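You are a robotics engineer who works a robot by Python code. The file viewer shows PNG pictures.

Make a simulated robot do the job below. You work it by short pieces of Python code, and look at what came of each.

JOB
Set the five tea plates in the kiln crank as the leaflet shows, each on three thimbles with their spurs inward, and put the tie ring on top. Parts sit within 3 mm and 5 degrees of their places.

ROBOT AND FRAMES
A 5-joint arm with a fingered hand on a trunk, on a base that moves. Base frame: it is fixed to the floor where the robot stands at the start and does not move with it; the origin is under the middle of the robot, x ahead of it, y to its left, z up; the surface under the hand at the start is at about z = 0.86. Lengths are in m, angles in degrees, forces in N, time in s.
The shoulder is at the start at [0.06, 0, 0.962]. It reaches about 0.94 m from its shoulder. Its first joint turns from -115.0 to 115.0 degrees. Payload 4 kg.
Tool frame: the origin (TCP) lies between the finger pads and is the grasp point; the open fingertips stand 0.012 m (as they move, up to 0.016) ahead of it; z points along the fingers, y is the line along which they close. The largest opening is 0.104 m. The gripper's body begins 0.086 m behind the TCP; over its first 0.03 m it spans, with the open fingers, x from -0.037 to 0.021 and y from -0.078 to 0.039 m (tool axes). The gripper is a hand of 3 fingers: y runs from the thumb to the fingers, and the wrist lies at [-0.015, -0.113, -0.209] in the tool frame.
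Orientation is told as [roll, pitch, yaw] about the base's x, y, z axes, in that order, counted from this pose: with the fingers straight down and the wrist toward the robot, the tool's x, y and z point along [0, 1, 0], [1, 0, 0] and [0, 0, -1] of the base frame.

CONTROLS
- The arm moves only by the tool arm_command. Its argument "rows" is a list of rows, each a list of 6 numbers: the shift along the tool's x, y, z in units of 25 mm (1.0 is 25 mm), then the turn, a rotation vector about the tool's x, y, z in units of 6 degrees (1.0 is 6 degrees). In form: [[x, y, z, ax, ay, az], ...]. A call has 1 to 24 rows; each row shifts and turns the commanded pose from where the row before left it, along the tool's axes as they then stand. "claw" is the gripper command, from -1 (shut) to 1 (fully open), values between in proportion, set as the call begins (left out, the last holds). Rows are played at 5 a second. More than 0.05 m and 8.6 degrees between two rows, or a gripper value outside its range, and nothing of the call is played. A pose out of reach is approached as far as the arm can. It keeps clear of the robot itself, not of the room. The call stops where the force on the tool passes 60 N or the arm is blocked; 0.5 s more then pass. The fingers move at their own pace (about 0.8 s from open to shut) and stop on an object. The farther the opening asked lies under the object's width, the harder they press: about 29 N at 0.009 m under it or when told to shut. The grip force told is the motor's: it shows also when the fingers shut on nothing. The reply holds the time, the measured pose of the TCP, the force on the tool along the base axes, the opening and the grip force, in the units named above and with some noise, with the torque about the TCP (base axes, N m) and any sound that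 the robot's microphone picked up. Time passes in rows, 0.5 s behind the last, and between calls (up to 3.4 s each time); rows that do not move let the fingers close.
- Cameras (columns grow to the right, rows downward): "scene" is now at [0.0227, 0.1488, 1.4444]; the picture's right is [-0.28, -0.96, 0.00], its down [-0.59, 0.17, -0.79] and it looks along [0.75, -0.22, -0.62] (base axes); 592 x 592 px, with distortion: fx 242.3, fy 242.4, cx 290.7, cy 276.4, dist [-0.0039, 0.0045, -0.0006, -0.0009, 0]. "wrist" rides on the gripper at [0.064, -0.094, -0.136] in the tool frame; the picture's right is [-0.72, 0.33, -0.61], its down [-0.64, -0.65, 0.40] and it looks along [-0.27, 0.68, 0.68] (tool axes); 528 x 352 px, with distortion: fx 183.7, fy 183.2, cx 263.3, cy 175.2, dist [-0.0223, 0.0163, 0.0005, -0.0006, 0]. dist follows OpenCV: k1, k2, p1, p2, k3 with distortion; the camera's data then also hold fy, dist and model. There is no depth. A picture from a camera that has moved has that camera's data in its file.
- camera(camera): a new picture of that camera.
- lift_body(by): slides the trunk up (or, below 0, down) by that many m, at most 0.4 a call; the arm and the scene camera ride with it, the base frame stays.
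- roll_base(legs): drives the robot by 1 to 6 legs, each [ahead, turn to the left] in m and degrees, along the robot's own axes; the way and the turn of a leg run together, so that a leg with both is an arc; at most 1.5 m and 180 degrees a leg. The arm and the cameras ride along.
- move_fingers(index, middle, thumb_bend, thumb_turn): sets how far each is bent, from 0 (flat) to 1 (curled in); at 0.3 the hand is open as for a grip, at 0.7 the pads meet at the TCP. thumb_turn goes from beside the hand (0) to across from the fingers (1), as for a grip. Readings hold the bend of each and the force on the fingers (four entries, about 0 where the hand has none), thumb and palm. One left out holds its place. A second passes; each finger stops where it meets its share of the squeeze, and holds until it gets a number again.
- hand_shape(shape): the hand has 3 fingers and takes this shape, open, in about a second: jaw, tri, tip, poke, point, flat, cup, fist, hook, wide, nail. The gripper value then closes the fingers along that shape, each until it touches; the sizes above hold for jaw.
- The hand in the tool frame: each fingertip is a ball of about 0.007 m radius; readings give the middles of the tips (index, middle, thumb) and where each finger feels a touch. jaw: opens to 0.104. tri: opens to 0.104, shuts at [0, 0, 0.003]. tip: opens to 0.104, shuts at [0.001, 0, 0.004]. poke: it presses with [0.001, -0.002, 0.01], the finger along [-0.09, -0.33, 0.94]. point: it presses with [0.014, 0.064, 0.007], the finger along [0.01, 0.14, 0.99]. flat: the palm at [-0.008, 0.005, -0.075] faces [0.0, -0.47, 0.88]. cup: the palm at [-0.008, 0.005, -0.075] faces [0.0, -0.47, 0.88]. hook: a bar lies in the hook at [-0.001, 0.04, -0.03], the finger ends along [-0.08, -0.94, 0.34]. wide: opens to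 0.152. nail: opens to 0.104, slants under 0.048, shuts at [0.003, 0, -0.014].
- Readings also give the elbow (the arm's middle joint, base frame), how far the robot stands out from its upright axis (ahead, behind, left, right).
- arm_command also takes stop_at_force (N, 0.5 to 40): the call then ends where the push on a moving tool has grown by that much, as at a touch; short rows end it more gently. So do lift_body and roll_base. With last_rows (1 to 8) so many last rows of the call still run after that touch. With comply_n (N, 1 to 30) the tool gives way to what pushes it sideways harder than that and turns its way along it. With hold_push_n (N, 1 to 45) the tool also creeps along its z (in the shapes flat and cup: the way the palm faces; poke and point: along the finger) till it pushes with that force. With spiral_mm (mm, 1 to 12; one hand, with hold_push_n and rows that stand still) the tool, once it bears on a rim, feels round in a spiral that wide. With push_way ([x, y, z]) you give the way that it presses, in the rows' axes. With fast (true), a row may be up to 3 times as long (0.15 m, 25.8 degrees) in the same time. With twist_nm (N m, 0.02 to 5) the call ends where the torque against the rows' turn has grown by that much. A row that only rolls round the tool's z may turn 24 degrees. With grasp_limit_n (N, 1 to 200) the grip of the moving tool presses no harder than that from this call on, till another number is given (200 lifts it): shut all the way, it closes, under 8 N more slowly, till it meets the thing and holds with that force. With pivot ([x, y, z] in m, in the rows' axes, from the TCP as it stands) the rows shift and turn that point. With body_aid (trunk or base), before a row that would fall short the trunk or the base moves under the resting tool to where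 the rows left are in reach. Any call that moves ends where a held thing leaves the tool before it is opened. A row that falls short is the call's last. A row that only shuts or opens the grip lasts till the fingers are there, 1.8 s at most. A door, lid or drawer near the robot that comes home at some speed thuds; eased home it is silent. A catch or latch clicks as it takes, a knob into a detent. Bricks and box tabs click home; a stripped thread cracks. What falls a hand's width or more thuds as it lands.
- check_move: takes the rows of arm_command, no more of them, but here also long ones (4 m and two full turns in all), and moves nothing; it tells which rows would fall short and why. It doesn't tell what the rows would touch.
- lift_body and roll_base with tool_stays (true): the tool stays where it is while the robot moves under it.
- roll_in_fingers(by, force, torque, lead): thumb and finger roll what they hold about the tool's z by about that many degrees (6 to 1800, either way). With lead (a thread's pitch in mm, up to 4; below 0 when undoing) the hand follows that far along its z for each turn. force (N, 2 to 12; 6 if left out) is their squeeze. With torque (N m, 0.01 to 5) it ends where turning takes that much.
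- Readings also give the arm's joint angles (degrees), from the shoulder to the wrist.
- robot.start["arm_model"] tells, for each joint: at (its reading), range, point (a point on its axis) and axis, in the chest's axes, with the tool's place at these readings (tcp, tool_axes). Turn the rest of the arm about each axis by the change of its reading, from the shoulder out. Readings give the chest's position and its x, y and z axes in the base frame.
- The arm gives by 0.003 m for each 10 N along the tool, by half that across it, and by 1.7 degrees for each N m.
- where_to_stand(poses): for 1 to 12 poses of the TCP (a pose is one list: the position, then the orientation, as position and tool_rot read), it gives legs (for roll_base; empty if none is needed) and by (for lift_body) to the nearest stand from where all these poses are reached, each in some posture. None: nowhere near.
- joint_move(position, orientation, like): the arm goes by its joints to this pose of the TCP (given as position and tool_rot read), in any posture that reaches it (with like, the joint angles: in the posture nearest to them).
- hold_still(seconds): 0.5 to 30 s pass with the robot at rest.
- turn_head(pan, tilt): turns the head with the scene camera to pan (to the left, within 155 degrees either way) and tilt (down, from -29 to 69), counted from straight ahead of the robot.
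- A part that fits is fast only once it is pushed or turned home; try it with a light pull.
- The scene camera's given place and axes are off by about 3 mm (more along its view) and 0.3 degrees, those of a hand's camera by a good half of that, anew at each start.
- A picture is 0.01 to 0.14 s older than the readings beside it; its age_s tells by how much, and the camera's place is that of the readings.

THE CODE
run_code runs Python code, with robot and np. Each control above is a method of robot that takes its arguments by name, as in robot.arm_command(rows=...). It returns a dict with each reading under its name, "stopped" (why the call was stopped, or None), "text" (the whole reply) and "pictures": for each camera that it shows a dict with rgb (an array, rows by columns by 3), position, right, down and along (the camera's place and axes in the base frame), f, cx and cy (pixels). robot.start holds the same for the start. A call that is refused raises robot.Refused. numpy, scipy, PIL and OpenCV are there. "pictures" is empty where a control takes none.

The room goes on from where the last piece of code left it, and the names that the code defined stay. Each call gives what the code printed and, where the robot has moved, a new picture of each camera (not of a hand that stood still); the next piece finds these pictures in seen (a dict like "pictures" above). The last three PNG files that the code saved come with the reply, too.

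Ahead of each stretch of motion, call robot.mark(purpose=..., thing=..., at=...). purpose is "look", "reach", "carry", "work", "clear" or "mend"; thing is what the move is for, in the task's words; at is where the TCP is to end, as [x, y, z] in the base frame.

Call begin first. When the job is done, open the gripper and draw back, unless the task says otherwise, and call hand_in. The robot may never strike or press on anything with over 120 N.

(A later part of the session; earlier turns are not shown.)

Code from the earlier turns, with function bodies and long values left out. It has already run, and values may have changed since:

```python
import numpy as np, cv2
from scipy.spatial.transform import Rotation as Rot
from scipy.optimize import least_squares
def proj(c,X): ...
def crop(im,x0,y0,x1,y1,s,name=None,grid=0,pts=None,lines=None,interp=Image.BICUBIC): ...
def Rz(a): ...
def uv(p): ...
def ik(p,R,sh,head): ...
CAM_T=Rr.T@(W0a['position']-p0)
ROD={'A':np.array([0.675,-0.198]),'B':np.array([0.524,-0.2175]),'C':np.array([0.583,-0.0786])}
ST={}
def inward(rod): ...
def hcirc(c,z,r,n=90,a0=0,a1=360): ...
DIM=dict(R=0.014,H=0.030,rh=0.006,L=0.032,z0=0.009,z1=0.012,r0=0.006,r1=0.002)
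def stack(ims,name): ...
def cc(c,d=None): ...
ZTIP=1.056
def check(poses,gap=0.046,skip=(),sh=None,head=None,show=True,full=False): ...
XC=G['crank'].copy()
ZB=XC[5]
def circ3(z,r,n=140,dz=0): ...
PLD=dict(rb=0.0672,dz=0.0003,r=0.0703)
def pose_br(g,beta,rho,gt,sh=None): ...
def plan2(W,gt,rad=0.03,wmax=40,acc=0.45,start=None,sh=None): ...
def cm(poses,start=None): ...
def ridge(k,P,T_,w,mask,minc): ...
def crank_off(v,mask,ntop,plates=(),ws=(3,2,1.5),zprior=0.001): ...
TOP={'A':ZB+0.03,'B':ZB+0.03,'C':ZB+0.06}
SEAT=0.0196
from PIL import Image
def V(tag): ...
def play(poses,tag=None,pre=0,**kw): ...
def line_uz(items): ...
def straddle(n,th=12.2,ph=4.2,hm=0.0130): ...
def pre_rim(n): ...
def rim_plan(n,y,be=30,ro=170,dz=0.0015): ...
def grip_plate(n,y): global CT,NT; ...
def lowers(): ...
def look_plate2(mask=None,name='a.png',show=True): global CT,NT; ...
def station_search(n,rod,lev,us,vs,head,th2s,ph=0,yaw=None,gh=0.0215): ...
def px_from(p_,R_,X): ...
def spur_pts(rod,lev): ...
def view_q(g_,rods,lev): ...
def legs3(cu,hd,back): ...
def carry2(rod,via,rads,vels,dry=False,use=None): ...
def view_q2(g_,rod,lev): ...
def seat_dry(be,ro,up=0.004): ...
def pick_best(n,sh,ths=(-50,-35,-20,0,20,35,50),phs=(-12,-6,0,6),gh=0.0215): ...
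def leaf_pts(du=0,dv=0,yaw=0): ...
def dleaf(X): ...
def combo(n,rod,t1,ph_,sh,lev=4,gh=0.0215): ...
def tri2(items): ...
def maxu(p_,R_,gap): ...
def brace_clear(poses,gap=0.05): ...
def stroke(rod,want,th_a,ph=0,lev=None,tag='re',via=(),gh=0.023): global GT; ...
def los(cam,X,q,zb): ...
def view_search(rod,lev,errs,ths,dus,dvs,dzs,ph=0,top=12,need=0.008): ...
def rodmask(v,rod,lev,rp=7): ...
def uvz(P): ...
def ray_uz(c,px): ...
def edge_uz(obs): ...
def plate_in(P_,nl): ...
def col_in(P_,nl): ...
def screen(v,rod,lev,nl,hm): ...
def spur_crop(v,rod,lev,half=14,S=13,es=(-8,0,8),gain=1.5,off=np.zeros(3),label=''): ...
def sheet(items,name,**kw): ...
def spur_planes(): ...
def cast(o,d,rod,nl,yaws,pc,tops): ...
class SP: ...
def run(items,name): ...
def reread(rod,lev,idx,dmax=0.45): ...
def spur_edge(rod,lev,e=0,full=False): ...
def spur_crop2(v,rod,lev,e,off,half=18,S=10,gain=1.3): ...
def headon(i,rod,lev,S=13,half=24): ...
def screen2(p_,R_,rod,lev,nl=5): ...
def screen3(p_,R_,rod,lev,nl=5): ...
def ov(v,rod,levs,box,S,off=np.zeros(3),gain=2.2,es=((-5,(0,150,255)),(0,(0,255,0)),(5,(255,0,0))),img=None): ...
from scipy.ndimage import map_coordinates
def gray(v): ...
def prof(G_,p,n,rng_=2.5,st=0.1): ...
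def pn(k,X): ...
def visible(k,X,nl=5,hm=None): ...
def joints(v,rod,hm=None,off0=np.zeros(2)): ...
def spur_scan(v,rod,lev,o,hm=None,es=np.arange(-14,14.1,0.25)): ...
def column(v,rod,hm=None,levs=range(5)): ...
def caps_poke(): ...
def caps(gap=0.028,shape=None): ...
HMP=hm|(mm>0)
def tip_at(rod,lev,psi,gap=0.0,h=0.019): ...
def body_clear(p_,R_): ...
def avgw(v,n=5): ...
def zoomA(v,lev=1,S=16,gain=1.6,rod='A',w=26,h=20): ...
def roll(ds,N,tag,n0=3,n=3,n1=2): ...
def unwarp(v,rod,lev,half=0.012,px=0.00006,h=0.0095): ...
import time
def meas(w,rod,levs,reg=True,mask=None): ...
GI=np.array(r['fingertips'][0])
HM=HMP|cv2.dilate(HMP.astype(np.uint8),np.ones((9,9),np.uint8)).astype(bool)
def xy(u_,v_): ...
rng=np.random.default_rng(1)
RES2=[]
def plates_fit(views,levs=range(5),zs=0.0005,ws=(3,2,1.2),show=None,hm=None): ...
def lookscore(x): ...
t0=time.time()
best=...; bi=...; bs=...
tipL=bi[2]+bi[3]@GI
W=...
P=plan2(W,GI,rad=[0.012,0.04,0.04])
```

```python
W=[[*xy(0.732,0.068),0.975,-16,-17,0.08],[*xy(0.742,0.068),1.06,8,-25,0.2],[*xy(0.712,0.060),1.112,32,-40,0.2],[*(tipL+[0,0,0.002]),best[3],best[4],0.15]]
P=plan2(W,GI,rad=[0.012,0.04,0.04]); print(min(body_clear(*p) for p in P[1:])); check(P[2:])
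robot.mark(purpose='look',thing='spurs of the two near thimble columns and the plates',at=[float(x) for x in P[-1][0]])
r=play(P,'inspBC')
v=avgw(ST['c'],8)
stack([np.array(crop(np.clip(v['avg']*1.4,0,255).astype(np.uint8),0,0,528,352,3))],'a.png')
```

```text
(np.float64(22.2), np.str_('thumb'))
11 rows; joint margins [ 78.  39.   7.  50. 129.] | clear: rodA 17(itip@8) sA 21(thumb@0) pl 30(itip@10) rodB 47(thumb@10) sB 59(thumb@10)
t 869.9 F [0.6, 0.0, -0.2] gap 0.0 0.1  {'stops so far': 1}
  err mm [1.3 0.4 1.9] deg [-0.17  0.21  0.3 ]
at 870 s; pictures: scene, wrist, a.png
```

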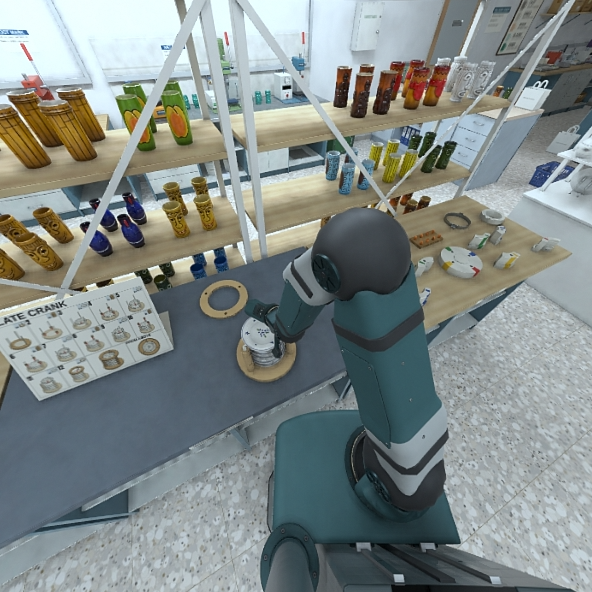

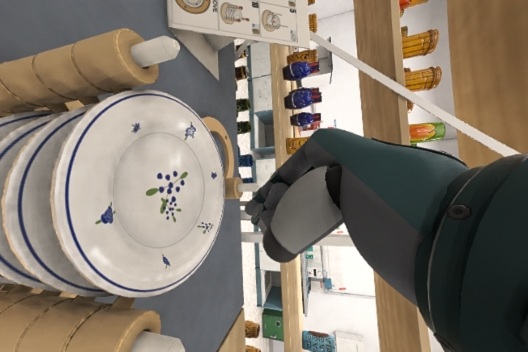

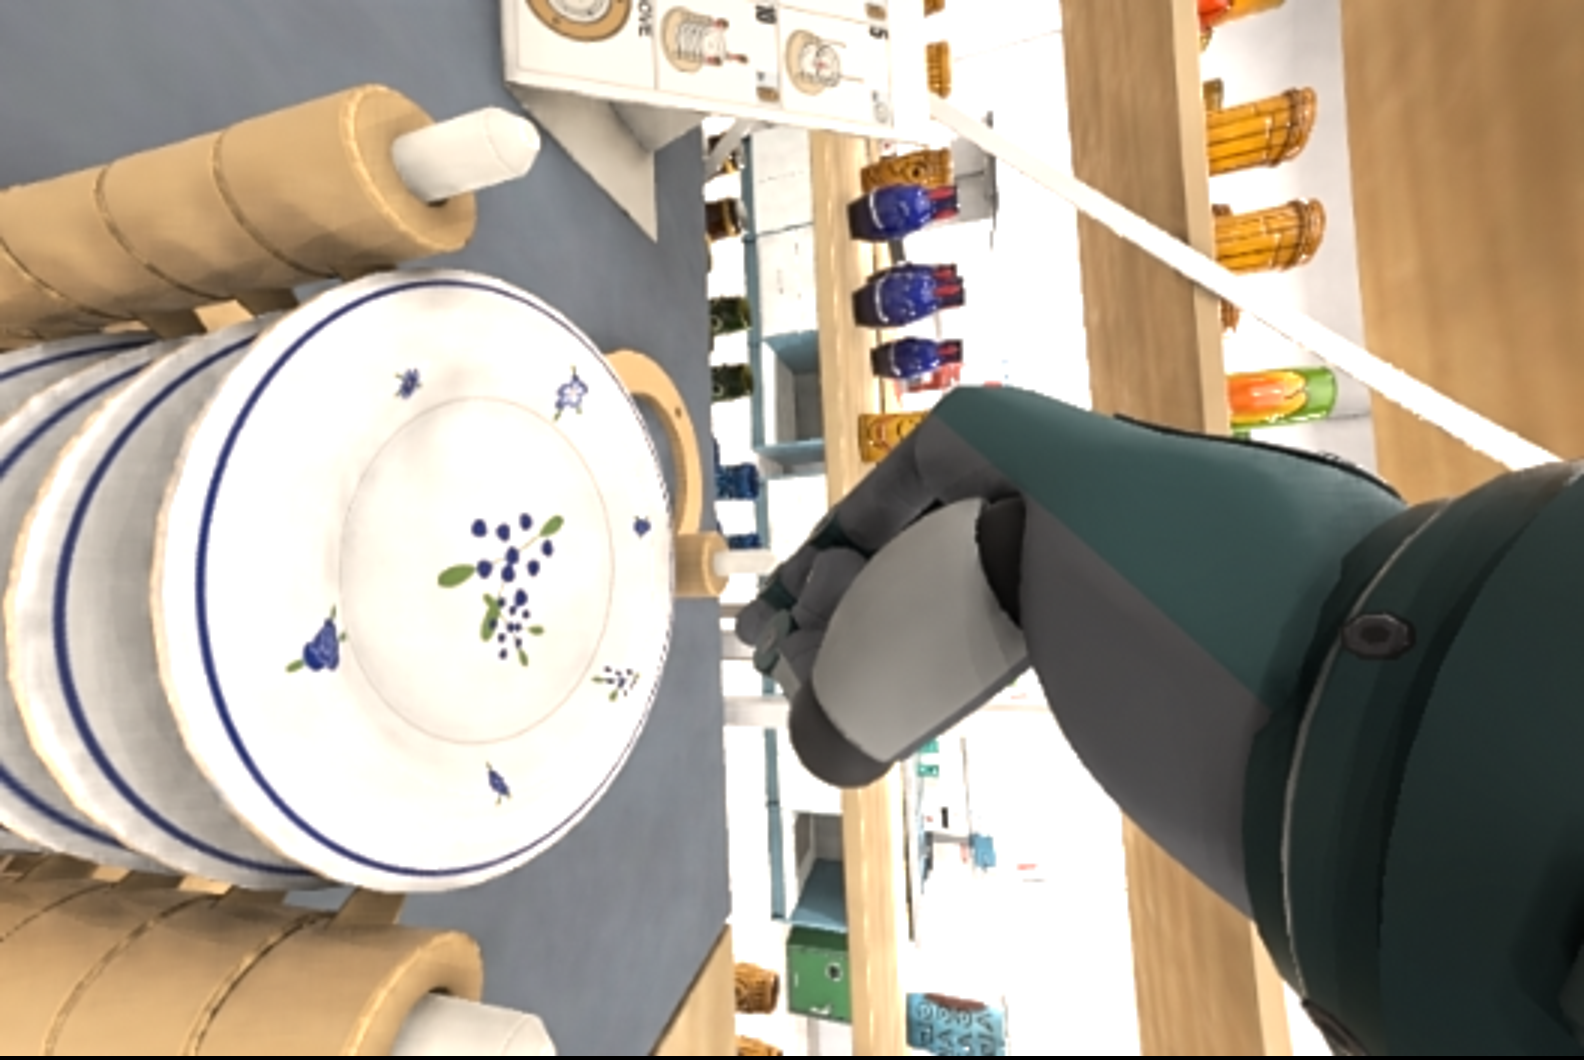

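```python
v=V('inspBC'); v['rgb']=v['avg']; v['hm']=HMP
d,pc=crank_off(v,HMP,TOP,[ZB+0.03*l+SEAT+e for l in range(5) for e in (0,-0.005)],zprior=0.001); print('crank off',uvz(d[:3])*1000, d)
for rod in 'BC':
    try: column(v,rod,HMP)
    except Exception as e: print(e)
for rod in 'BC':
    for l in range(5):
        try:
            o=SP(v,rod,l,5).solve(); print(rod,l,o[0][0].round(1),'+-',o[1][0].round(1),'off mm',(o[0][1:4]*1000).round(1),'res',round(o[2],1))
        except Exception as e: print(rod,l,repr(e))
Image.fromarray(ov(v,'C',range(5),(0,15,180,130),8,gain=1.6)).save('a.png'); Image.fromarray(ov(v,'B',range(5),(0,265,190,352),8,gain=1.8)).save('b.png')
```

```text
crank off mm [-0.53  0.28 -0.  ] {'A': 43, 'B': 24, 'C': 48, 'base': 0, 'disc': 0} med 0.08
crank off [-0.5937  0.0605 -0.    ] [-0.0005  0.0003 -0.    ]
inspBC B joint offsets uv mm {3: [-1.1, 0.7], 4: [0.1, -0.6]}
   1 {'ridge': [(-3.75, 0.31)], 'low': [(10.5, 0.9), (13.0, 0.89), (13.75, 0.87)]}
   2 {'ridge': [(-1.75, 0.62), (3.25, -0.1), (-10.0, 0.04)], 'low': [(-2.0, -0.42), (11.0, -0.04)]}
   3 {'ridge': [(1.0, 0.3), (6.75, -0.03)], 'low': [(2.25, -0.31), (-3.0, 0.13), (-10.75, -0.13)]}
   4 {'ridge': [(8.5, 0.24), (4.0, -0.07)], 'low': [(4.5, 0.21), (11.0, -0.1), (-3.75, -0.03)]}
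inspBC C joint offsets uv mm {2: [0.4, 1.1], 3: [0.1, 0.6], 4: [0.3, 0.4]}
   0 {'ridge': [(6.5, 0.14), (-2.5, 0.08), (-5.75, 0.07)]}
   1 {'ridge': [(-8.75, -0.12), (-12.25, 0.08), (-5.5, -0.08)], 'low': [(-12.5, 0.23), (-3.0, 0.1), (4.25, 0.09)]}
   2 {'ridge': [(-2.5, -0.78), (-7.5, 0.06)], 'low': [(-3.75, 0.31), (1.0, -0.11), (8.5, 0.06)]}
   3 {'ridge': [(-0.75, -0.53), (-6.75, 0.04), (-13.0, 0.03)], 'low': [(-0.5, 0.55), (4.75, -0.12), (-11.25, 0.04)]}
   4 {'ridge': [(-5.0, -0.08), (2.0, 0.04), (7.75, 0.03)], 'low': [(-6.5, 0.24), (4.5, 0.1), (-1.25, -0.05)]}
B 0 0.3 +- 1.2 off mm [0.4 0.2 0.8] res 2.8
B 1 -1.2 +- 1.0 off mm [ 0.5 -0.7 -0.7] res 3.0
B 2 -0.2 +- 0.5 off mm [ 0.5 -1.3 -1.1] res 2.6
B 3 -3.0 +- 1.0 off mm [-0.1 -0.4  1.1] res 3.3
B 4 0.4 +- 0.5 off mm [-0.2 -0.2  0.9] res 2.7
C 0 -0.4 +- 2.1 off mm [-0.7  0.3 -0.6] res 3.2
C 1 -5.2 +- 1.6 off mm [-1.   0.1  1.1] res 3.4
C 2 -1.7 +- 0.5 off mm [-0.5 -0.2  0.5] res 3.2
C 3 1.3 +- 0.7 off mm [-0.4 -0.4  0.3] res 3.0
C 4 0.4 +- 0.7 off mm [0.1 0.  0. ] res 3.4
at 870 s; pictures: a.png, b.png
```

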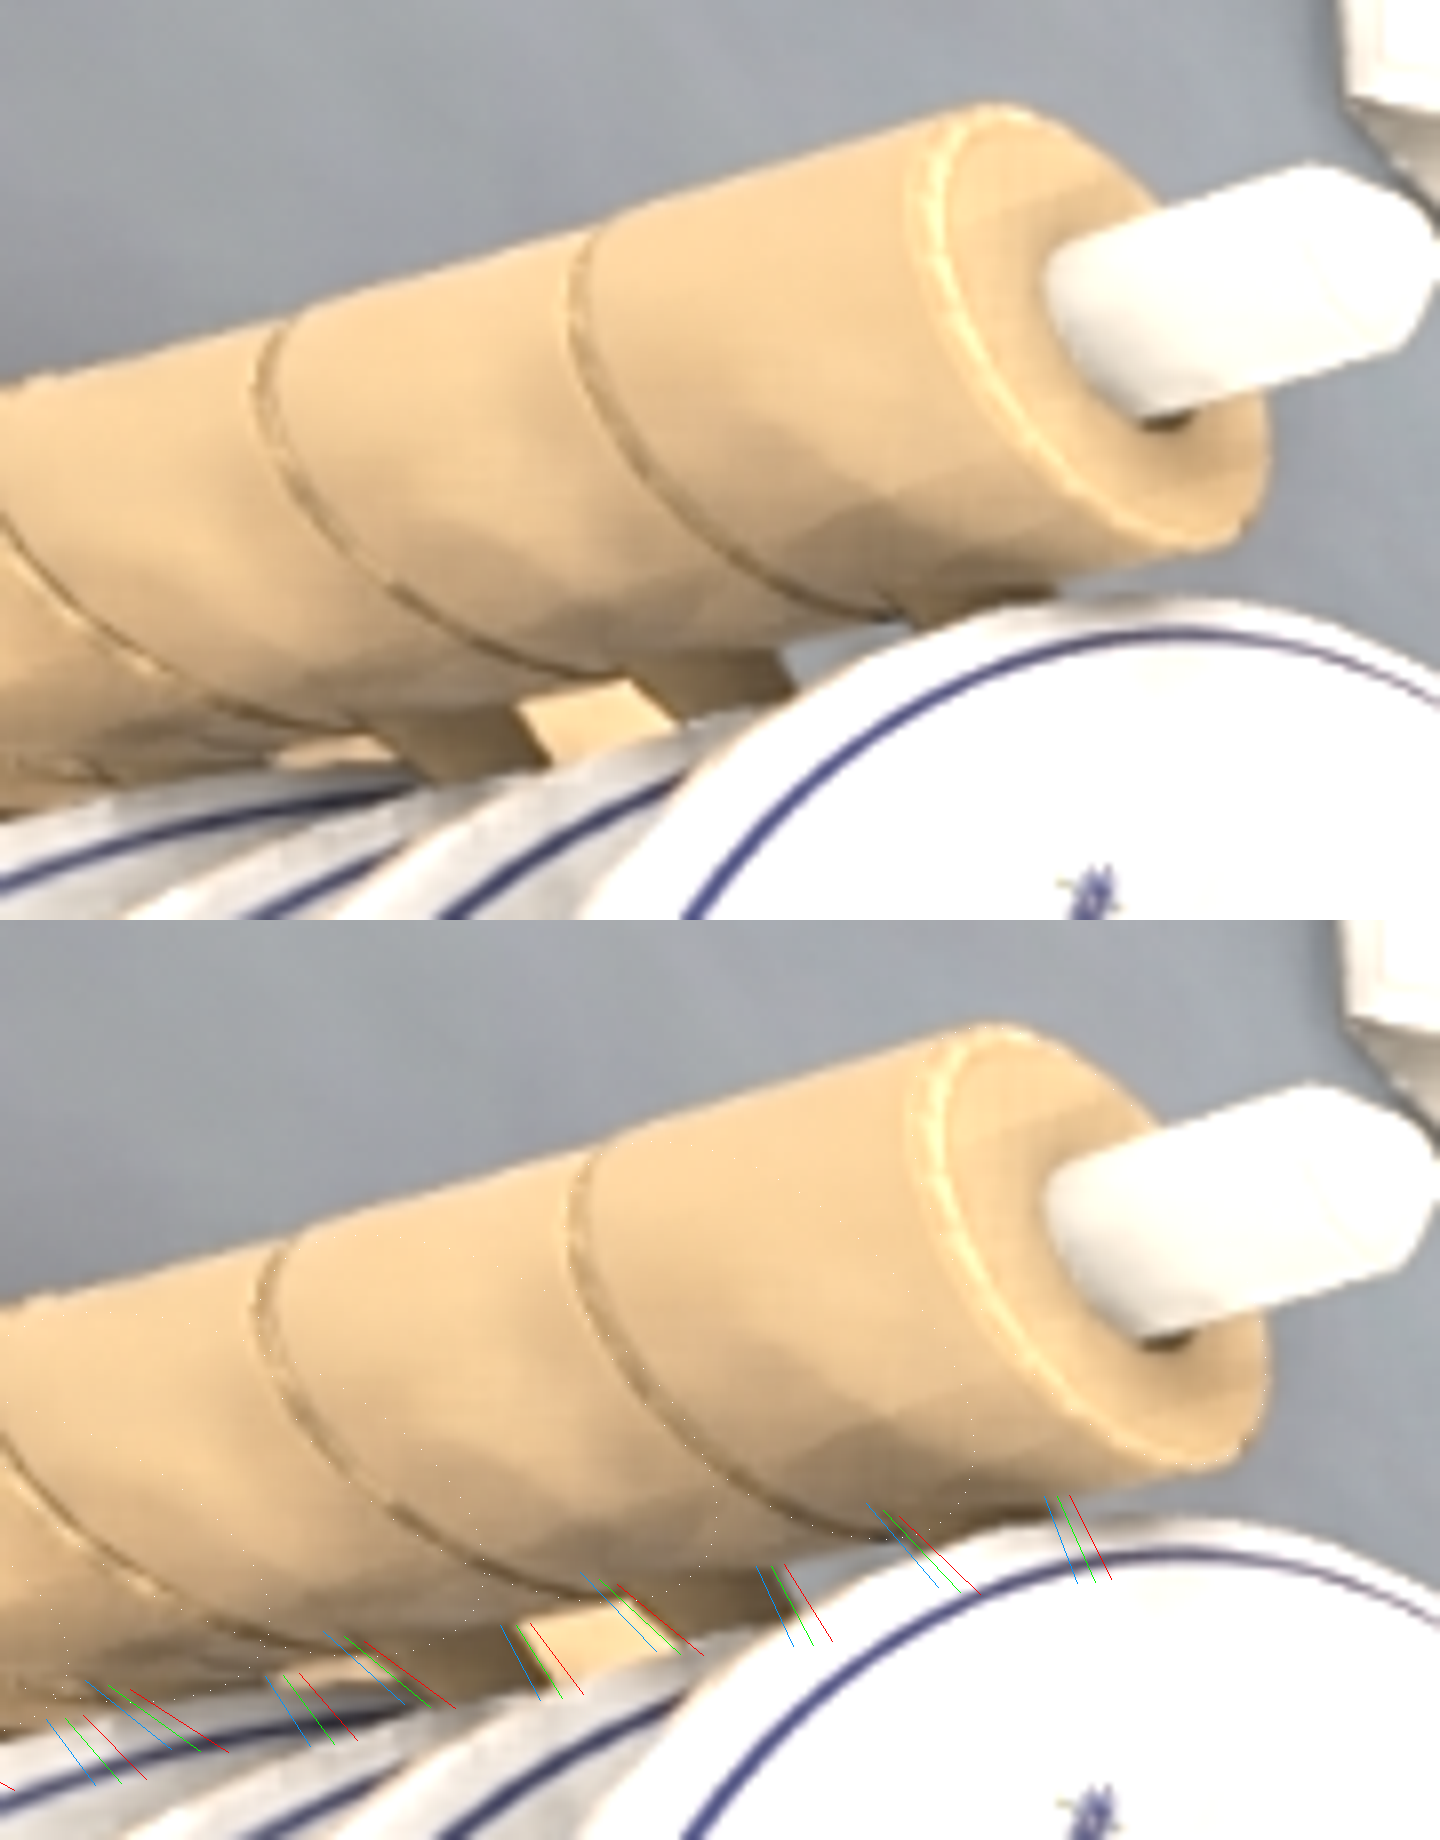

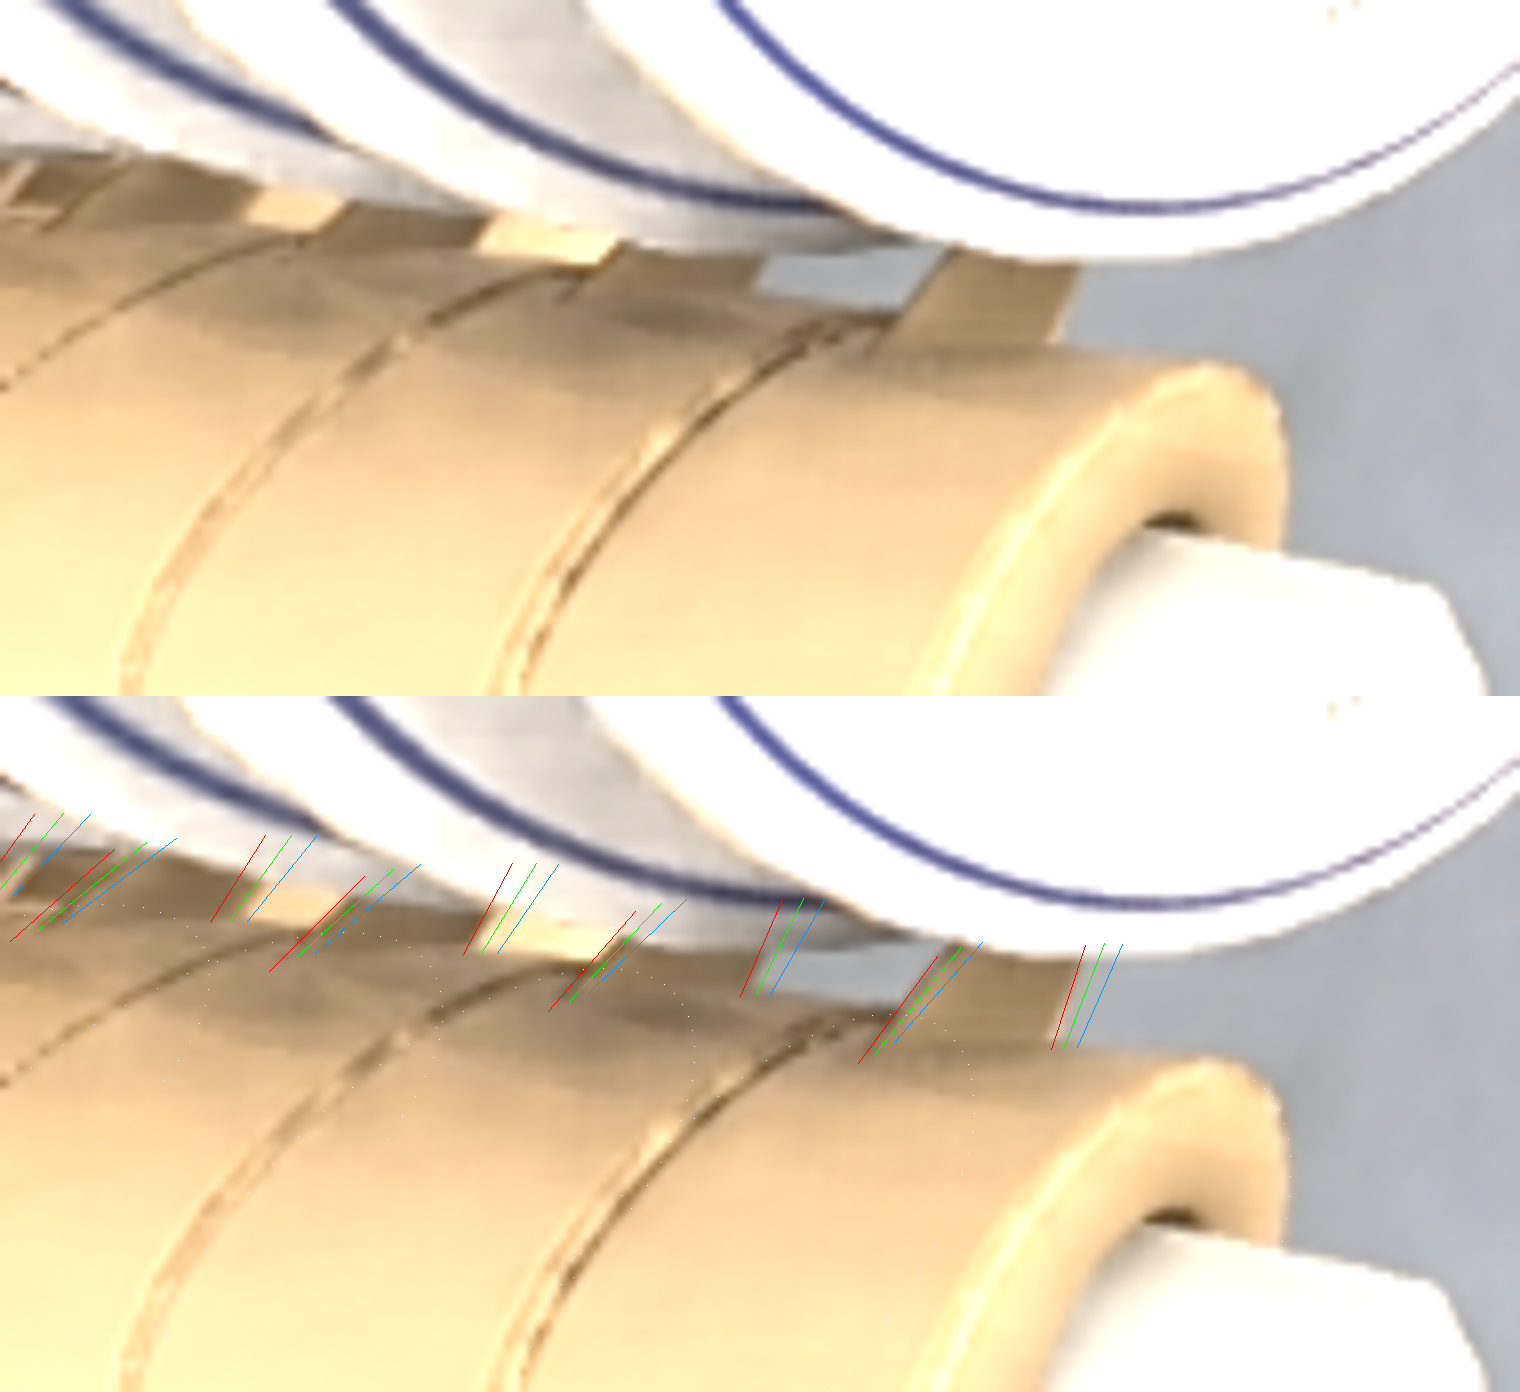

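```python
import dis, io, contextlib
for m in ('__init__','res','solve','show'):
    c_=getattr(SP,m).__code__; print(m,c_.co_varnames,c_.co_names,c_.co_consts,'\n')
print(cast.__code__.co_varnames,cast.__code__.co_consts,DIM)
s=SP(v,'B',4,5); o=s.solve(); print(o)
im=s.show(); print(type(im),getattr(im,'shape',None))
if im is not None: (Image.fromarray(im) if isinstance(im,np.ndarray) else im).save('a.png')
```

```text
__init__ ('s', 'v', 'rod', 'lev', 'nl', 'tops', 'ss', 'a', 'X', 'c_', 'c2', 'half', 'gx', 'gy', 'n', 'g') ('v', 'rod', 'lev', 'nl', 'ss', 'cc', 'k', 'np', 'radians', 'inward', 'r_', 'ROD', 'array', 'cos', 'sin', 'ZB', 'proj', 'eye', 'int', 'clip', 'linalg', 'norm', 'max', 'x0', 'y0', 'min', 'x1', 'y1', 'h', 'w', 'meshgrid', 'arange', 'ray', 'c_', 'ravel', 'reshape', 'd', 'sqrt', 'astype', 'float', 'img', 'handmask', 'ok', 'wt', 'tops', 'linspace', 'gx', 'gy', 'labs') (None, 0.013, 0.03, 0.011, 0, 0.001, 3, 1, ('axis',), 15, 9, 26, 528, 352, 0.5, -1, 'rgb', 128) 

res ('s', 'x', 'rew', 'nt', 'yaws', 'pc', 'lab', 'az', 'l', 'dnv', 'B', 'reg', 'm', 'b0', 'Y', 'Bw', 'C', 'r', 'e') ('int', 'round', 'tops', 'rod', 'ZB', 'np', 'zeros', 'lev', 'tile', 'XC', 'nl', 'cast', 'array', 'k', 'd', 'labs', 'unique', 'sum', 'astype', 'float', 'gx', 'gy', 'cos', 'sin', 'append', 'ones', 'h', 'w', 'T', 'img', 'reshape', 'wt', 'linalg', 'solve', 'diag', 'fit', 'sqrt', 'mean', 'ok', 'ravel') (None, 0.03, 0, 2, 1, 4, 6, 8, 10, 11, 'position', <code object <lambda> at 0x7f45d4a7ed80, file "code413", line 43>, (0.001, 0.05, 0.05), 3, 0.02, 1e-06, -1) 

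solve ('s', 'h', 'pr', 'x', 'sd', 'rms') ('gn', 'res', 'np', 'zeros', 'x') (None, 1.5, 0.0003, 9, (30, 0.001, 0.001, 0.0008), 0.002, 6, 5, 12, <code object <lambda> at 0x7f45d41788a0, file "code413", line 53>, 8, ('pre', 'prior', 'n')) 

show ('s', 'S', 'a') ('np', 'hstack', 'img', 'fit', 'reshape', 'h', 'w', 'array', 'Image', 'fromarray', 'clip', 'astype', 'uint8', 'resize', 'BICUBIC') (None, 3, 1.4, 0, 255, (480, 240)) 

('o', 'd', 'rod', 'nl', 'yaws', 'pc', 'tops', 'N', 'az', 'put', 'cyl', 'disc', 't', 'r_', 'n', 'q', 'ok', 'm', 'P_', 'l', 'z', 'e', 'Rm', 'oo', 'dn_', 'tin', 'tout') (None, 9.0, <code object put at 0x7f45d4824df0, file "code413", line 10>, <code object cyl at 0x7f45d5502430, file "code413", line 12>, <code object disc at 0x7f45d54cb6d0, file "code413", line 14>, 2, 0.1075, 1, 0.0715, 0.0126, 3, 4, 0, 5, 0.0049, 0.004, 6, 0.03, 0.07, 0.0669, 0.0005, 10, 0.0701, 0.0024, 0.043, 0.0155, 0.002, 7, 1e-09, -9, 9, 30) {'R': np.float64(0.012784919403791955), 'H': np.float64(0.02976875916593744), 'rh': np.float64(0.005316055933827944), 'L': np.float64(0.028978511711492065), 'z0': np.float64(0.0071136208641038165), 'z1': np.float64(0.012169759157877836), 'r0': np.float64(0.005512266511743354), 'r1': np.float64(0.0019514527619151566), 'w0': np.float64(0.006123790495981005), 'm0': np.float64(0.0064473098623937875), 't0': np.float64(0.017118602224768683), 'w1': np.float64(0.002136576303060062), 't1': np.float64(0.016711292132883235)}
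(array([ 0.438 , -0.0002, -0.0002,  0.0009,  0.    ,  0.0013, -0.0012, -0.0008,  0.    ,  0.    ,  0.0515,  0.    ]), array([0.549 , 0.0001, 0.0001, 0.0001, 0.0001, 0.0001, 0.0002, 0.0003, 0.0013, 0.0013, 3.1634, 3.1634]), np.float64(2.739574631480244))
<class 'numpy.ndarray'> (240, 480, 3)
at 870 s; pictures: a.png
```

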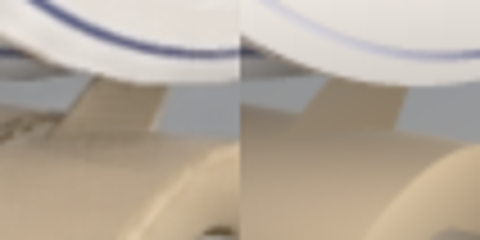

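```python
def camx(k,x):
    k2=dict(k); Rm=Rot.from_rotvec(np.radians(x[3:6])).as_matrix(); k2['position']=np.array(k['position'])+x[:3]
    for n_ in ('right','down','along'): k2[n_]=Rm@np.array(k[n_])
    return k2
def scan(img,p,n_,w,mode):
    ts=np.arange(-w-1,w+1.01,0.1); Q=p[:,None]+ts[None,:,None]*n_[:,None]; tg=np.stack([-n_[:,1],n_[:,0]],1)
    pr=np.mean([np.stack([map_coordinates(img[...,c],[Q[...,1]+s*tg[:,1:2],Q[...,0]+s*tg[:,0:1]],order=3,mode='nearest') for c in range(3)],-1) for s in (-1,0,1)],0)
    if mode=='dark': g=pr.mean(2); sc_=(g[:,:-20]+g[:,20:])/2-g[:,10:-10]
    else: sc_=np.linalg.norm(pr[:,15:-5]-pr[:,5:-15],axis=2)
    i=sc_.argmax(1); ok=(i>0)&(i<sc_.shape[1]-1); return p+ts[10:-10][i][:,None]*n_,sc_.max(1)*ok
def nrm2(k,P,T_):
    p=proj(k,P); t=proj(k,P+T_*1e-4)-p; t/=np.linalg.norm(t,axis=1)[:,None]; return p,np.stack([-t[:,1],t[:,0]],1)
def feats(k,rods,offs,pl):
    cam=np.array(k['position']); F=[]
    for ir,rod in enumerate(rods):
        c0=ROD[rod]; a0=np.arctan2(*(cam[:2]-c0)[::-1]); D=np.linalg.norm(cam[:2]-c0)
        for l in range(1,5):
            a=a0+np.radians(np.linspace(-65,65,27)); c_=c0+(offs[ir,l]+offs[ir,l-1])/2
            F.append(('dark',np.c_[c_[0]+0.0124*np.cos(a),c_[1]+0.0124*np.sin(a),np.full(27,ZB+0.03*l)],np.c_[-np.sin(a),np.cos(a),0*a],(rod,'j',l)))
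        for s in (-1,1):
            for l in range(5):
                a=a0+s*np.arccos(0.0126/D); z=ZB+0.03*l+np.linspace(0.003,0.027,9); c_=c0+offs[ir,l]+0.0126*np.array([np.cos(a),np.sin(a)])
                if np.linalg.norm(c_-XC[:2])>0.0866 or l==4: F.append(('edge',np.c_[np.tile(c_,(9,1)),z][(z>ZB+0.141)|(np.linalg.norm(c_-XC[:2])>0.0866)],np.array([[0,0,1.]]),(rod,'s',l)))
    for rod in 'ABC':
        c0=ROD[rod]; a0=np.arctan2(*(cam[:2]-c0)[::-1]); D=np.linalg.norm(cam[:2]-c0)
        for s in (-1,1):
            a=a0+s*np.arccos(0.0049/D); z=np.linspace(ZB+0.153,ZTIP-0.008,8); F.append(('edge',np.c_[np.tile(c0+0.0049*np.array([np.cos(a),np.sin(a)]),(8,1)),z],np.array([[0,0,1.]]),(rod,'r',s)))
    P,T_=circ3(np.r_[XC[:2]+pl[:2],ZB+0.12+SEAT+pl[2],0,0],PLD['rb'],n=60); F.append(('dark',P,T_,('P','p',4)))
    return F
def register(v,rods='BC',pl0=(0,0,0),hm=None,ws=(3,2,1.2,1.2),skip=()):
    hm=HMP if hm is None else hm; img=v['rgb'].astype(float); k0=cc(v); nr=len(rods); x=np.zeros(6+nr*10+3); x[-3:]=pl0
    un=lambda x:(camx(k0,x[:6]),x[6:-3].reshape(nr,5,2),x[-3:])
    sg=np.r_[[0.0012]*3,[0.3]*3,[0.0003]*(nr*10),0.003,0.003,0.0003]
    for w in ws:
        k,o,pl=un(x); F=feats(k,rods,o,pl); OB=[]
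        for md,P,T_,nm in F:
            p,n_=nrm2(k,P,T_); dd=np.array(k['position'])-P; dd/=np.linalg.norm(dd,axis=1)[:,None]
            ok=visible(k,P+dd*0.004,5,hm)&(nm not in skip); e,s_=scan(img,p,n_,w,md); OB.append((e,n_,ok&(s_>(3 if md=='dark' else 10))))
        def f_(x):
            k,o,pl=un(x); return np.r_[np.concatenate([((proj(k,P)-e)*n_).sum(1)[ok] for (md,P,T_,nm),(e,n_,ok) in zip(feats(k,rods,o,pl),OB)]),x/sg*0.6]
        s=least_squares(f_,x,x_scale=sg,loss='soft_l1',f_scale=0.3*w); x=s.x
    k,o,pl=un(x); print('cam mm',(uvz(x[:3])*1000).round(2),'deg',x[3:6].round(2),'res',np.median(np.abs(s.fun)).round(2),'plate5',(uvz(pl)*1000).round(1))
    for i,rod in enumerate(rods): print(rod,[(uv(q)*1000).round(1).tolist() for q in o[i]])
    for (md,P,T_,nm),(e,n_,ok) in zip(feats(k,rods,o,pl),OB):
        if ok.sum()>2: rr=((proj(k,P)-e)*n_).sum(1)[ok]; print(nm,int(ok.sum()),np.median(rr).round(2),rr.std().round(2),end=' | ')
    print(); return k,o,np.vstack([e[ok] for e,n_,ok in OB])
k,o,pts=register(v)
stack([np.array(crop(np.clip(v['rgb']*1.2,0,255),0,0,264,352,4,pts=list(pts)))],'a.png')
def spur_angles(v,k,rod,o,levs=range(5)):
    img=v['rgb'].astype(float); a=np.radians(inward(rod)); side=np.sign((np.array(k['position'])[:2]-ROD[rod])@np.array([-np.sin(a),np.cos(a)])); es=np.arange(-12,12.01,0.25)
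    for l in levs:
        org=np.r_[ROD[rod]+o[l],ZB+0.03*l]; out=[]
        for nm,E_ in (('low',np.array([[0.011,side*0.0056,0.007],[0.029,side*0.002,0.0124]])),('ridge',np.array([[0.011,0,0.017],[0.029,0,0.0167]]))):
            X=E_[0]+np.linspace(0.1,0.6,20)[:,None]*(E_[1]-E_[0]); Xw=X@Rz(inward(rod)).T+org; ok=visible(k,Xw,5,HMP)
            ok[1:]&=ok[:-1].copy(); ok[:-1]&=ok[1:].copy()
            if ok.sum()<2: continue
            pr=np.array([np.mean([map_coordinates(img[...,c],proj(k,X[ok]@Rz(inward(rod)+e).T+org)[:,::-1].T,order=3,mode='nearest') for c in range(3)],2-1) for e in es])
            g=np.linalg.norm(pr[6:]-pr[:-6],axis=1); i=g.argmax(); out.append((nm,int(ok.sum()),float(es[3:-3][i]),round(float(g[i]))))
        print(rod,l,out)
spur_angles(v,k,'B',o[0]); spur_angles(v,k,'C',o[1])
```

```text
cam mm [ 0.36  0.27 -1.22] deg [-0.12 -0.07 -0.1 ] res 0.19 plate5 [-0.3  2.2 -0.1]
B [[-0.0, 0.0], [0.2, -0.3], [-1.1, 2.0], [-0.5, 0.8], [0.2, -0.4]]
C [[0.2, -0.7], [1.7, -0.4], [0.1, 0.1], [0.0, -0.2], [0.1, -0.3]]
('B', 'j', 2) 11 0.15 0.17 | ('B', 'j', 3) 18 -0.16 0.35 | ('B', 'j', 4) 18 0.08 0.11 | ('C', 'j', 1) 5 -0.41 0.21 | ('C', 'j', 2) 18 0.09 0.41 | ('C', 'j', 3) 27 -0.01 0.24 | ('C', 'j', 4) 27 -0.11 0.3 | ('C', 's', 2) 9 0.21 0.2 | ('C', 's', 3) 9 0.38 0.28 | ('C', 's', 4) 9 0.28 0.38 | ('A', 'r', -1) 7 0.11 0.05 | ('A', 'r', 1) 4 -0.2 0.04 | ('B', 'r', -1) 8 0.05 0.09 | ('C', 'r', -1) 8 0.31 0.1 | ('C', 'r', 1) 8 -0.24 0.09 | ('P', 'p', 4) 56 -0.01 0.24 | 
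B 0 []
B 1 [('low', 7, 3.75, 14), ('ridge', 7, -1.25, 28)]
B 2 [('low', 5, -5.5, 32), ('ridge', 4, -4.75, 50)]
B 3 [('low', 6, 0.75, 30), ('ridge', 5, 0.5, 19)]
B 4 [('low', 7, 7.25, 10), ('ridge', 7, 10.5, 15)]
C 0 [('ridge', 5, 10.5, 13)]
C 1 [('low', 5, -8.75, 13), ('ridge', 4, -11.25, 10)]
C 2 [('low', 7, -1.5, 22), ('ridge', 7, -0.5, 58)]
C 3 [('low', 7, 0.5, 37), ('ridge', 6, 0.75, 26)]
C 4 [('low', 7, -1.25, 18), ('ridge', 6, -4.75, 9)]
at 870 s; pictures: a.png
```

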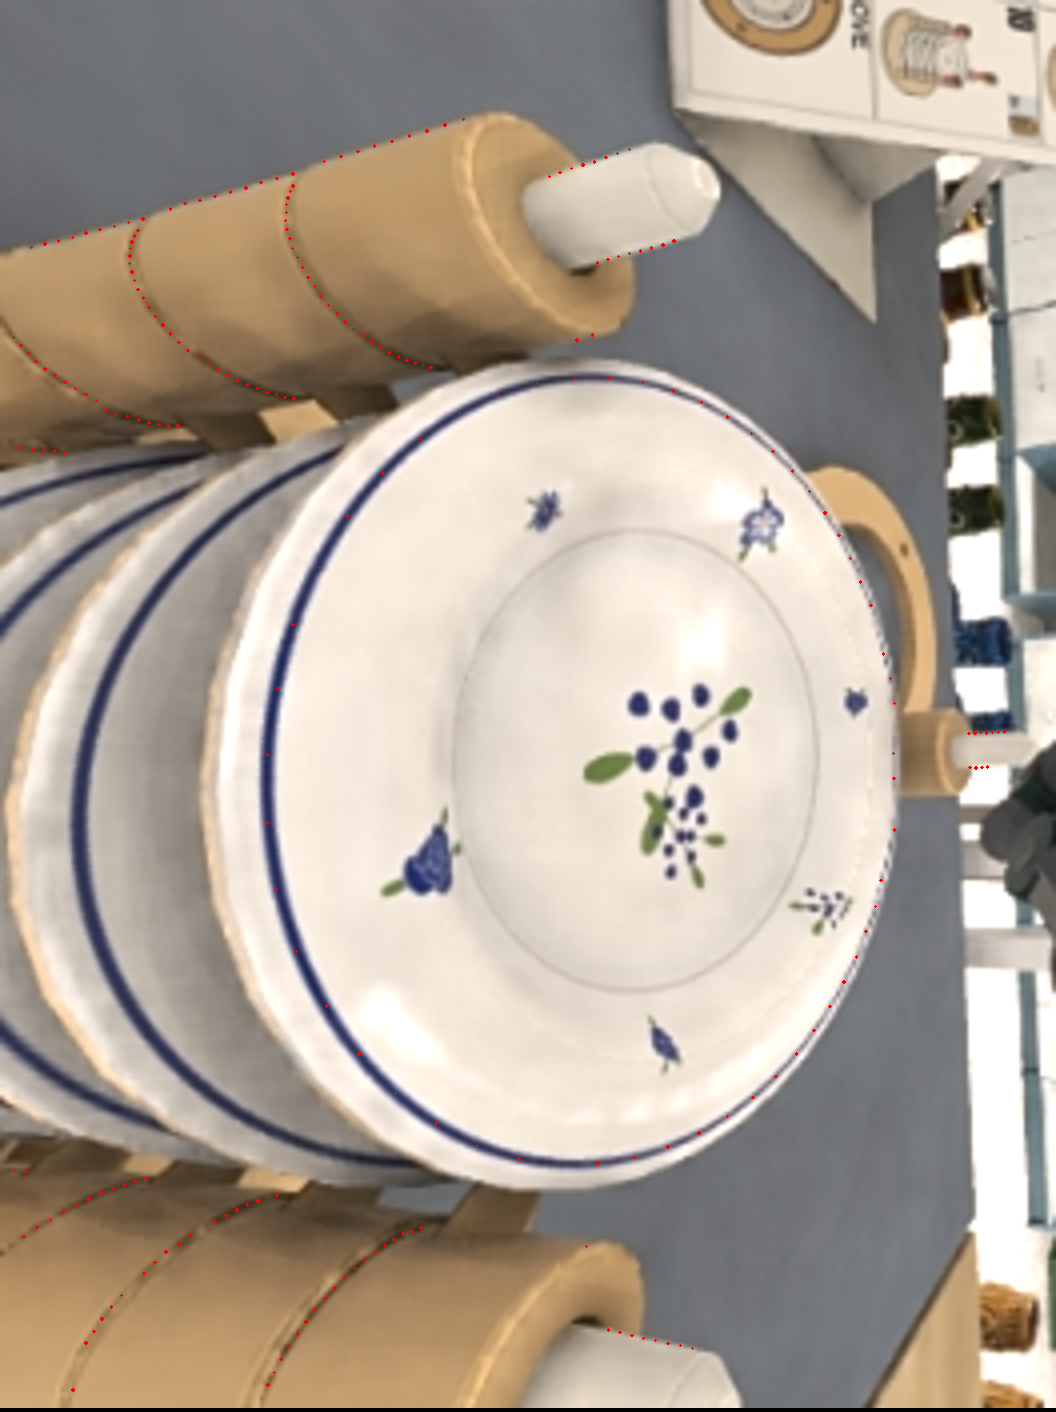

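```python
def lk(rod,side,x):
    a=np.radians(inward(rod)); ex=np.array([np.cos(a),np.sin(a)]); ey=np.array([-np.sin(a),np.cos(a)])
    cam=np.r_[ROD[rod]+ey*side*x[0]+ex*x[1],x[2]]
    if not(0.024<=x[0]<=0.034): return -1,None
    try: p_,R_=pose_br(cam,x[3],x[4],CAM_T)[:2]
    except Exception: return -1,None
    q=ik(p_,R_,ST['sh'],ST['head'])
    if q is None or q['q'][3]>143: return -1,None
    cl=body_clear(p_,R_)[0]
    if cl<25: return -1,None
    # whole top thimble well inside the picture, off the hand
    C_=hcirc(ROD[rod],ZB+0.15,0.02,12,0,360)[0]; px=px_from(p_,R_,C_)
    if (px[:,0]<45).any() or (px[:,1]<35).any() or (px[:,1]>320).any() or HM[px[:,1].astype(int),px[:,0].astype(int)].any(): return -1,None
    sc_=np.array([screen3(p_,R_,rod,l) for l in range(5)])
    return sc_[:,0].min()+0.1*np.hypot(*sc_.T).mean()+0.004*min(cl,50),(sc_,cl,p_,R_,q['q'],cam,px.mean(0))
LKS={}
for rod,side,x0 in (('B',-1,[0.03,0.012,1.13,22,-55]),('C',1,[0.03,0.012,1.13,19,-55])):
    bx=np.array(x0,float); bs,bi=lk(rod,side,bx); t0=time.time()
    while time.time()-t0<22:
        x=bx+rng.normal(size=5)*[0.003,0.004,0.01,4,8]*rng.choice([0.4,1,2.5]); s_,i_=lk(rod,side,x)
        if s_>bs: bx,bs,bi=x,s_,i_
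    LKS[rod]=(bx,bi); print(rod,bx.round(3),round(bs,2),bi[0].T.round(2),bi[1],'tcp',uvz(bi[2]),'cam',uvz(bi[5]),np.round(bi[4]),bi[6])
```

```text
B [ 0.024 -0.004  1.152 23.627  8.505] 0.88 [[0.56 0.69 0.87 1.15 1.77]
 [0.   0.   0.   0.   1.37]] 56.2 tcp [ 0.6247 -0.0967  0.9949] cam [ 0.5867 -0.0246  1.1525] [-12.  32.   0. 124.   0.   1.   9.] [104.3835 270.5987]
C [  0.024  -0.006   1.132  12.619 -95.341] 0.89 [[0.56 0.7  0.91 1.36 2.01]
 [0.   0.   0.   0.   1.88]] 50.9 tcp [0.6734 0.2052 0.984 ] cam [0.5868 0.1588 1.1319] [-53.  44.   0. 100.   0.  24. -95.] [109.8372  90.5763]
at 870 s; pictures: none, as the robot has not moved
```

```python
for rod,side,x0,ro0,be0 in (('B',-1,[0.026,0.004,1.15,30,-25],-40,35),('C',1,[0.026,0.0,1.14,19,-60],-45,25)):
    def lk2(x):
        s_,i_=lk(rod,side,x); return (s_-0.002*abs(x[4]-ro0)-0.002*abs(x[3]-be0) if i_ else -1),i_
    bx=np.array(x0,float); bs,bi=lk2(bx); t0=time.time()
    while time.time()-t0<22:
        x=bx+rng.normal(size=5)*[0.003,0.004,0.01,4,8]*rng.choice([0.4,1,2.5]); s_,i_=lk2(x)
        if s_>bs: bx,bs,bi=x,s_,i_
    LKS[rod]=(bx,bi); print(rod,bx.round(3),round(bs,2),bi[0].T.round(2),bi[1],'tcp',uvz(bi[2]),'cam',uvz(bi[5]),np.round(bi[4]),bi[6])
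bx,bi=LKS['B']; tipB=bi[2]+bi[3]@GI; t_now=ST['p']+ST['R']@GI
W=[[*xy(0.675,-0.035),1.075,45,-35,0.15],[*tipB,bx[3],bx[4],0.15]]
P=plan2(W,GI,rad=0.04); check(P); print([body_clear(*p)[0] for p in P]); cm(P)
```

```text
B [ 0.026 -0.004  1.145 21.345  9.452] 0.75 [[0.56 0.69 0.87 1.17 1.83]
 [0.26 0.33 0.42 0.58 1.68]] 51.9 tcp [ 0.619  -0.0958  0.9853] cam [ 0.5881 -0.0254  1.1453] [-12.  33.   0. 123.   0.   3.   9.] [106.8951 266.8099]
C [  0.027  -0.01    1.189  18.047 -44.102] 0.73 [[0.46 0.55 0.66 0.82 1.16]
 [0.   0.   0.   0.   0.83]] 51.0 tcp [0.6879 0.1458 1.0444] cam [0.5871 0.1631 1.1894] [-44.  36.   0. 101.   0.  25. -44.] [ 89.7741 193.0599]
13 rows; joint margins [ 79.  40.   8.  75. 129.] | clear: rodA 26(itip@0) sA 32(itip@0) pl 33(itip@0) rodB 47(thumb@8) sB 49(thumb@10)
[np.float64(26.3), np.float64(30.0), np.float64(41.6), np.float64(59.3), np.float64(61.9), np.float64(56.9), np.float64(51.6), np.float64(48.1), np.float64(46.8), np.float64(47.8), np.float64(50.4), np.float64(51.3), np.float64(51.9)]
every row is in reach
fingertips at the last pose, as now bent (base frame): [[0.539, -0.318, 0.981], [0.536, -0.336, 1.029], [0.546, -0.325, 1.024]]
at 870 s; pictures: scene, wrist
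```

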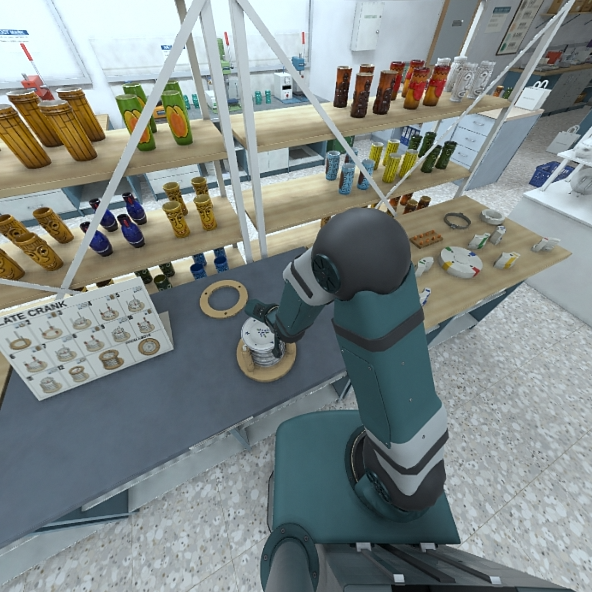

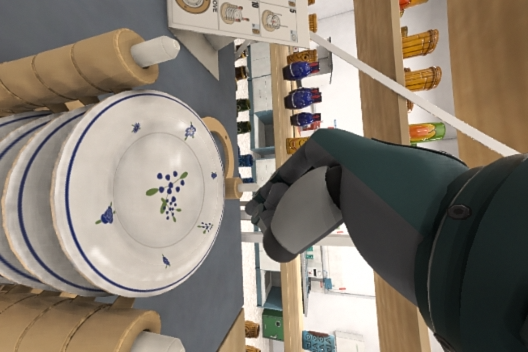

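```python
def lk3(rod,side,x,ro0,be0):
    s_,i_=lk(rod,side,x); return (s_-0.002*abs(x[4]-ro0)-0.002*abs(x[3]-be0) if i_ else -1),i_
for rod,side,ro0,be0 in (('B',-1,-43,35),('C',1,-45,25)):
    C_=[]; t0=time.time()
    while time.time()-t0<22:
        x=np.array([rng.uniform(0.024,0.034),rng.uniform(-0.012,0.016),rng.uniform(1.09,1.18),rng.uniform(-10,40),rng.uniform(-80,-10)]); s_,i_=lk3(rod,side,x,ro0,be0)
        if s_>0: C_.append((s_,x,i_))
    C_.sort(key=lambda c:-c[0]); LKS[rod+'s']=C_[:5]
    for s_,bx,bi in C_[:5]: print(rod,bx.round(3),round(s_,2),bi[0].T.round(2).tolist(),bi[1],'tcp',uvz(bi[2]),np.round(bi[4]),bi[6].round())
```

```text
B [  0.025  -0.009   1.117   5.11  -28.107] 0.77 [[0.53, 0.67, 0.96, 1.34, 2.23], [0.0, 0.0, 0.0, 0.0, 1.66]] 54.4 tcp [ 0.6149 -0.0929  0.9543] [-16.  43.   0. 108.   0.  24. -28.] [114. 145.]
B [  0.028  -0.001   1.11    1.423 -32.898] 0.75 [[0.52, 0.66, 0.88, 1.36, 2.12], [0.4, 0.51, 0.69, 1.01, 1.97]] 42.8 tcp [ 0.6172 -0.084   0.9451] [-17.  46.   0. 104.   0.  28. -33.] [117. 149.]
B [  0.025  -0.008   1.168  15.561 -45.643] 0.74 [[0.5, 0.6, 0.74, 0.94, 1.37], [0.0, 0.0, 0.0, 0.0, 1.19]] 57.4 tcp [ 0.6643 -0.0858  1.0192] [-19.  35.   0. 109.   0.  21. -46.] [ 98. 134.]
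B [  0.028  -0.011   1.11   -1.775 -30.483] 0.73 [[0.51, 0.71, 0.93, 1.44, 2.45], [0.0, 0.0, 0.0, 0.0, 1.38]] 49.1 tcp [ 0.5993 -0.0929  0.9437] [-15.  46.   0. 105.   0.  31. -30.] [130. 124.]
B [  0.025  -0.005   1.151  13.37  -24.561] 0.72 [[0.5, 0.61, 0.77, 1.01, 1.54], [0.0, 0.0, 0.0, 0.0, 1.37]] 63.2 tcp [ 0.6351 -0.0943  0.995 ] [-16.  36.   0. 112.   0.  19. -25.] [102. 176.]
C [  0.025  -0.007   1.178  15.633 -69.068] 0.69 [[0.48, 0.57, 0.7, 0.88, 1.16], [0.0, 0.0, 0.0, 0.0, 0.95]] 53.4 tcp [0.6892 0.1735 1.0341] [-48.  39.   0.  99.   0.  27. -69.] [ 97. 140.]
C [  0.028  -0.009   1.162  12.377 -68.774] 0.67 [[0.48, 0.59, 0.73, 1.03, 1.41], [0.0, 0.0, 0.0, 0.0, 1.25]] 40.7 tcp [0.6836 0.1743 1.0123] [-49.  42.   0.  97.   0.  29. -69.] [ 97. 148.]
C [  0.025  -0.008   1.172  14.481 -57.512] 0.66 [[0.47, 0.56, 0.69, 0.88, 1.28], [0.0, 0.0, 0.0, 0.0, 0.94]] 38.5 tcp [0.6849 0.1578 1.0242] [-46.  40.   0.  99.   0.  27. -58.] [ 99. 166.]
C [  0.027   0.01    1.147  13.713 -79.479] 0.66 [[0.49, 0.6, 0.75, 0.99, 1.39], [0.52, 0.65, 0.84, 1.13, 1.66]] 34.4 tcp [0.6948 0.1693 1.0009] [-48.  43.   0.  97.   0.  26. -79.] [104.  87.]
C [  0.029   0.003   1.175  14.901 -77.886] 0.65 [[0.43, 0.52, 0.64, 0.82, 1.21], [0.42, 0.51, 0.64, 0.83, 1.25]] 53.9 tcp [0.6957 0.1768 1.0301] [-49.  40.   0.  97.   0.  28. -78.] [101. 106.]
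at 870 s; pictures: none, as the robot has not moved
```

```python
bx=np.array([0.028,-0.001,1.117,5,-32]); s_,bi=lk('B',-1,bx); print(s_,bi[0].T.round(2),bi[1]); tipB=bi[2]+bi[3]@GI
W=[[*xy(0.67,-0.04),1.07,42,-38,0.16],[*xy(0.64,-0.09),1.01,20,-34,0.18],[*tipB,bx[3],bx[4],0.15]]
P=plan2(W,GI,rad=0.04); check(P); print([float(body_clear(*p)[0]) for p in P]); cm(P)
if min(body_clear(*p)[0] for p in P)>22:
    robot.mark(purpose='look',thing='spurs of the right thimble column',at=[float(x) for x in P[-1][0]])
    r=play(P,'inspB'); v=avgw(ST['c'],8); v['rgb']=v['avg']
    stack([np.array(crop(np.clip(v['avg']*1.4,0,255).astype(np.uint8),0,0,300,300,5))],'a.png')
```

```text
Traceback (most recent call last):
  File "code465", line 2, in <module>
    bx=np.array([0.028,-0.001,1.117,5,-32]); s_,bi=lk('B',-1,bx); print(s_,bi[0].T.round(2),bi[1]); tipB=bi[2]+bi[3]@GI
                                                                           ~~^^^
TypeError: 'NoneType' object is not subscriptable
at 870 s; pictures: none, as the robot has not moved
```

```python
s_,bx,bi=LKS['Bs'][1]; tipB=bi[2]+bi[3]@GI
W=[[*xy(0.67,-0.04),1.07,42,-38,0.16],[*xy(0.64,-0.09),1.01,20,-34,0.18],[*tipB,bx[3],bx[4],0.15]]
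P=plan2(W,GI,rad=0.04); check(P); print([float(body_clear(*p)[0]) for p in P]); cm(P)
if min(body_clear(*p)[0] for p in P)>22:
    robot.mark(purpose='look',thing='spurs of the right thimble column',at=[float(x) for x in P[-1][0]])
    r=play(P,'inspB'); v=avgw(ST['c'],8); v['rgb']=v['avg']
    stack([np.array(crop(np.clip(v['avg']*1.4,0,255).astype(np.uint8),0,0,300,300,5))],'a.png')
```

```text
11 rows; joint margins [ 79.  40.   8.  75. 129.] | clear: rodA 26(finger@0) sA 32(itip@0) pl 32(itip@0) rodB 46(thumb@1) sB 51(thumb@10)
[26.4, 30.0, 40.2, 55.9, 57.8, 55.6, 56.0, 51.6, 45.7, 43.2, 42.8]
every row is in reach
fingertips at the last pose, as now bent (base frame): [[0.539, -0.306, 0.941], [0.565, -0.317, 0.984], [0.562, -0.302, 0.978]]
t 872.7 F [0.2, -0.5, 0.4] gap 0.0 0.0  {'stops so far': 1}
  err mm [-0.4  0.5 -2.5] deg [0.09 0.18 0.05]
at 873 s; pictures: scene, wrist, a.png
```

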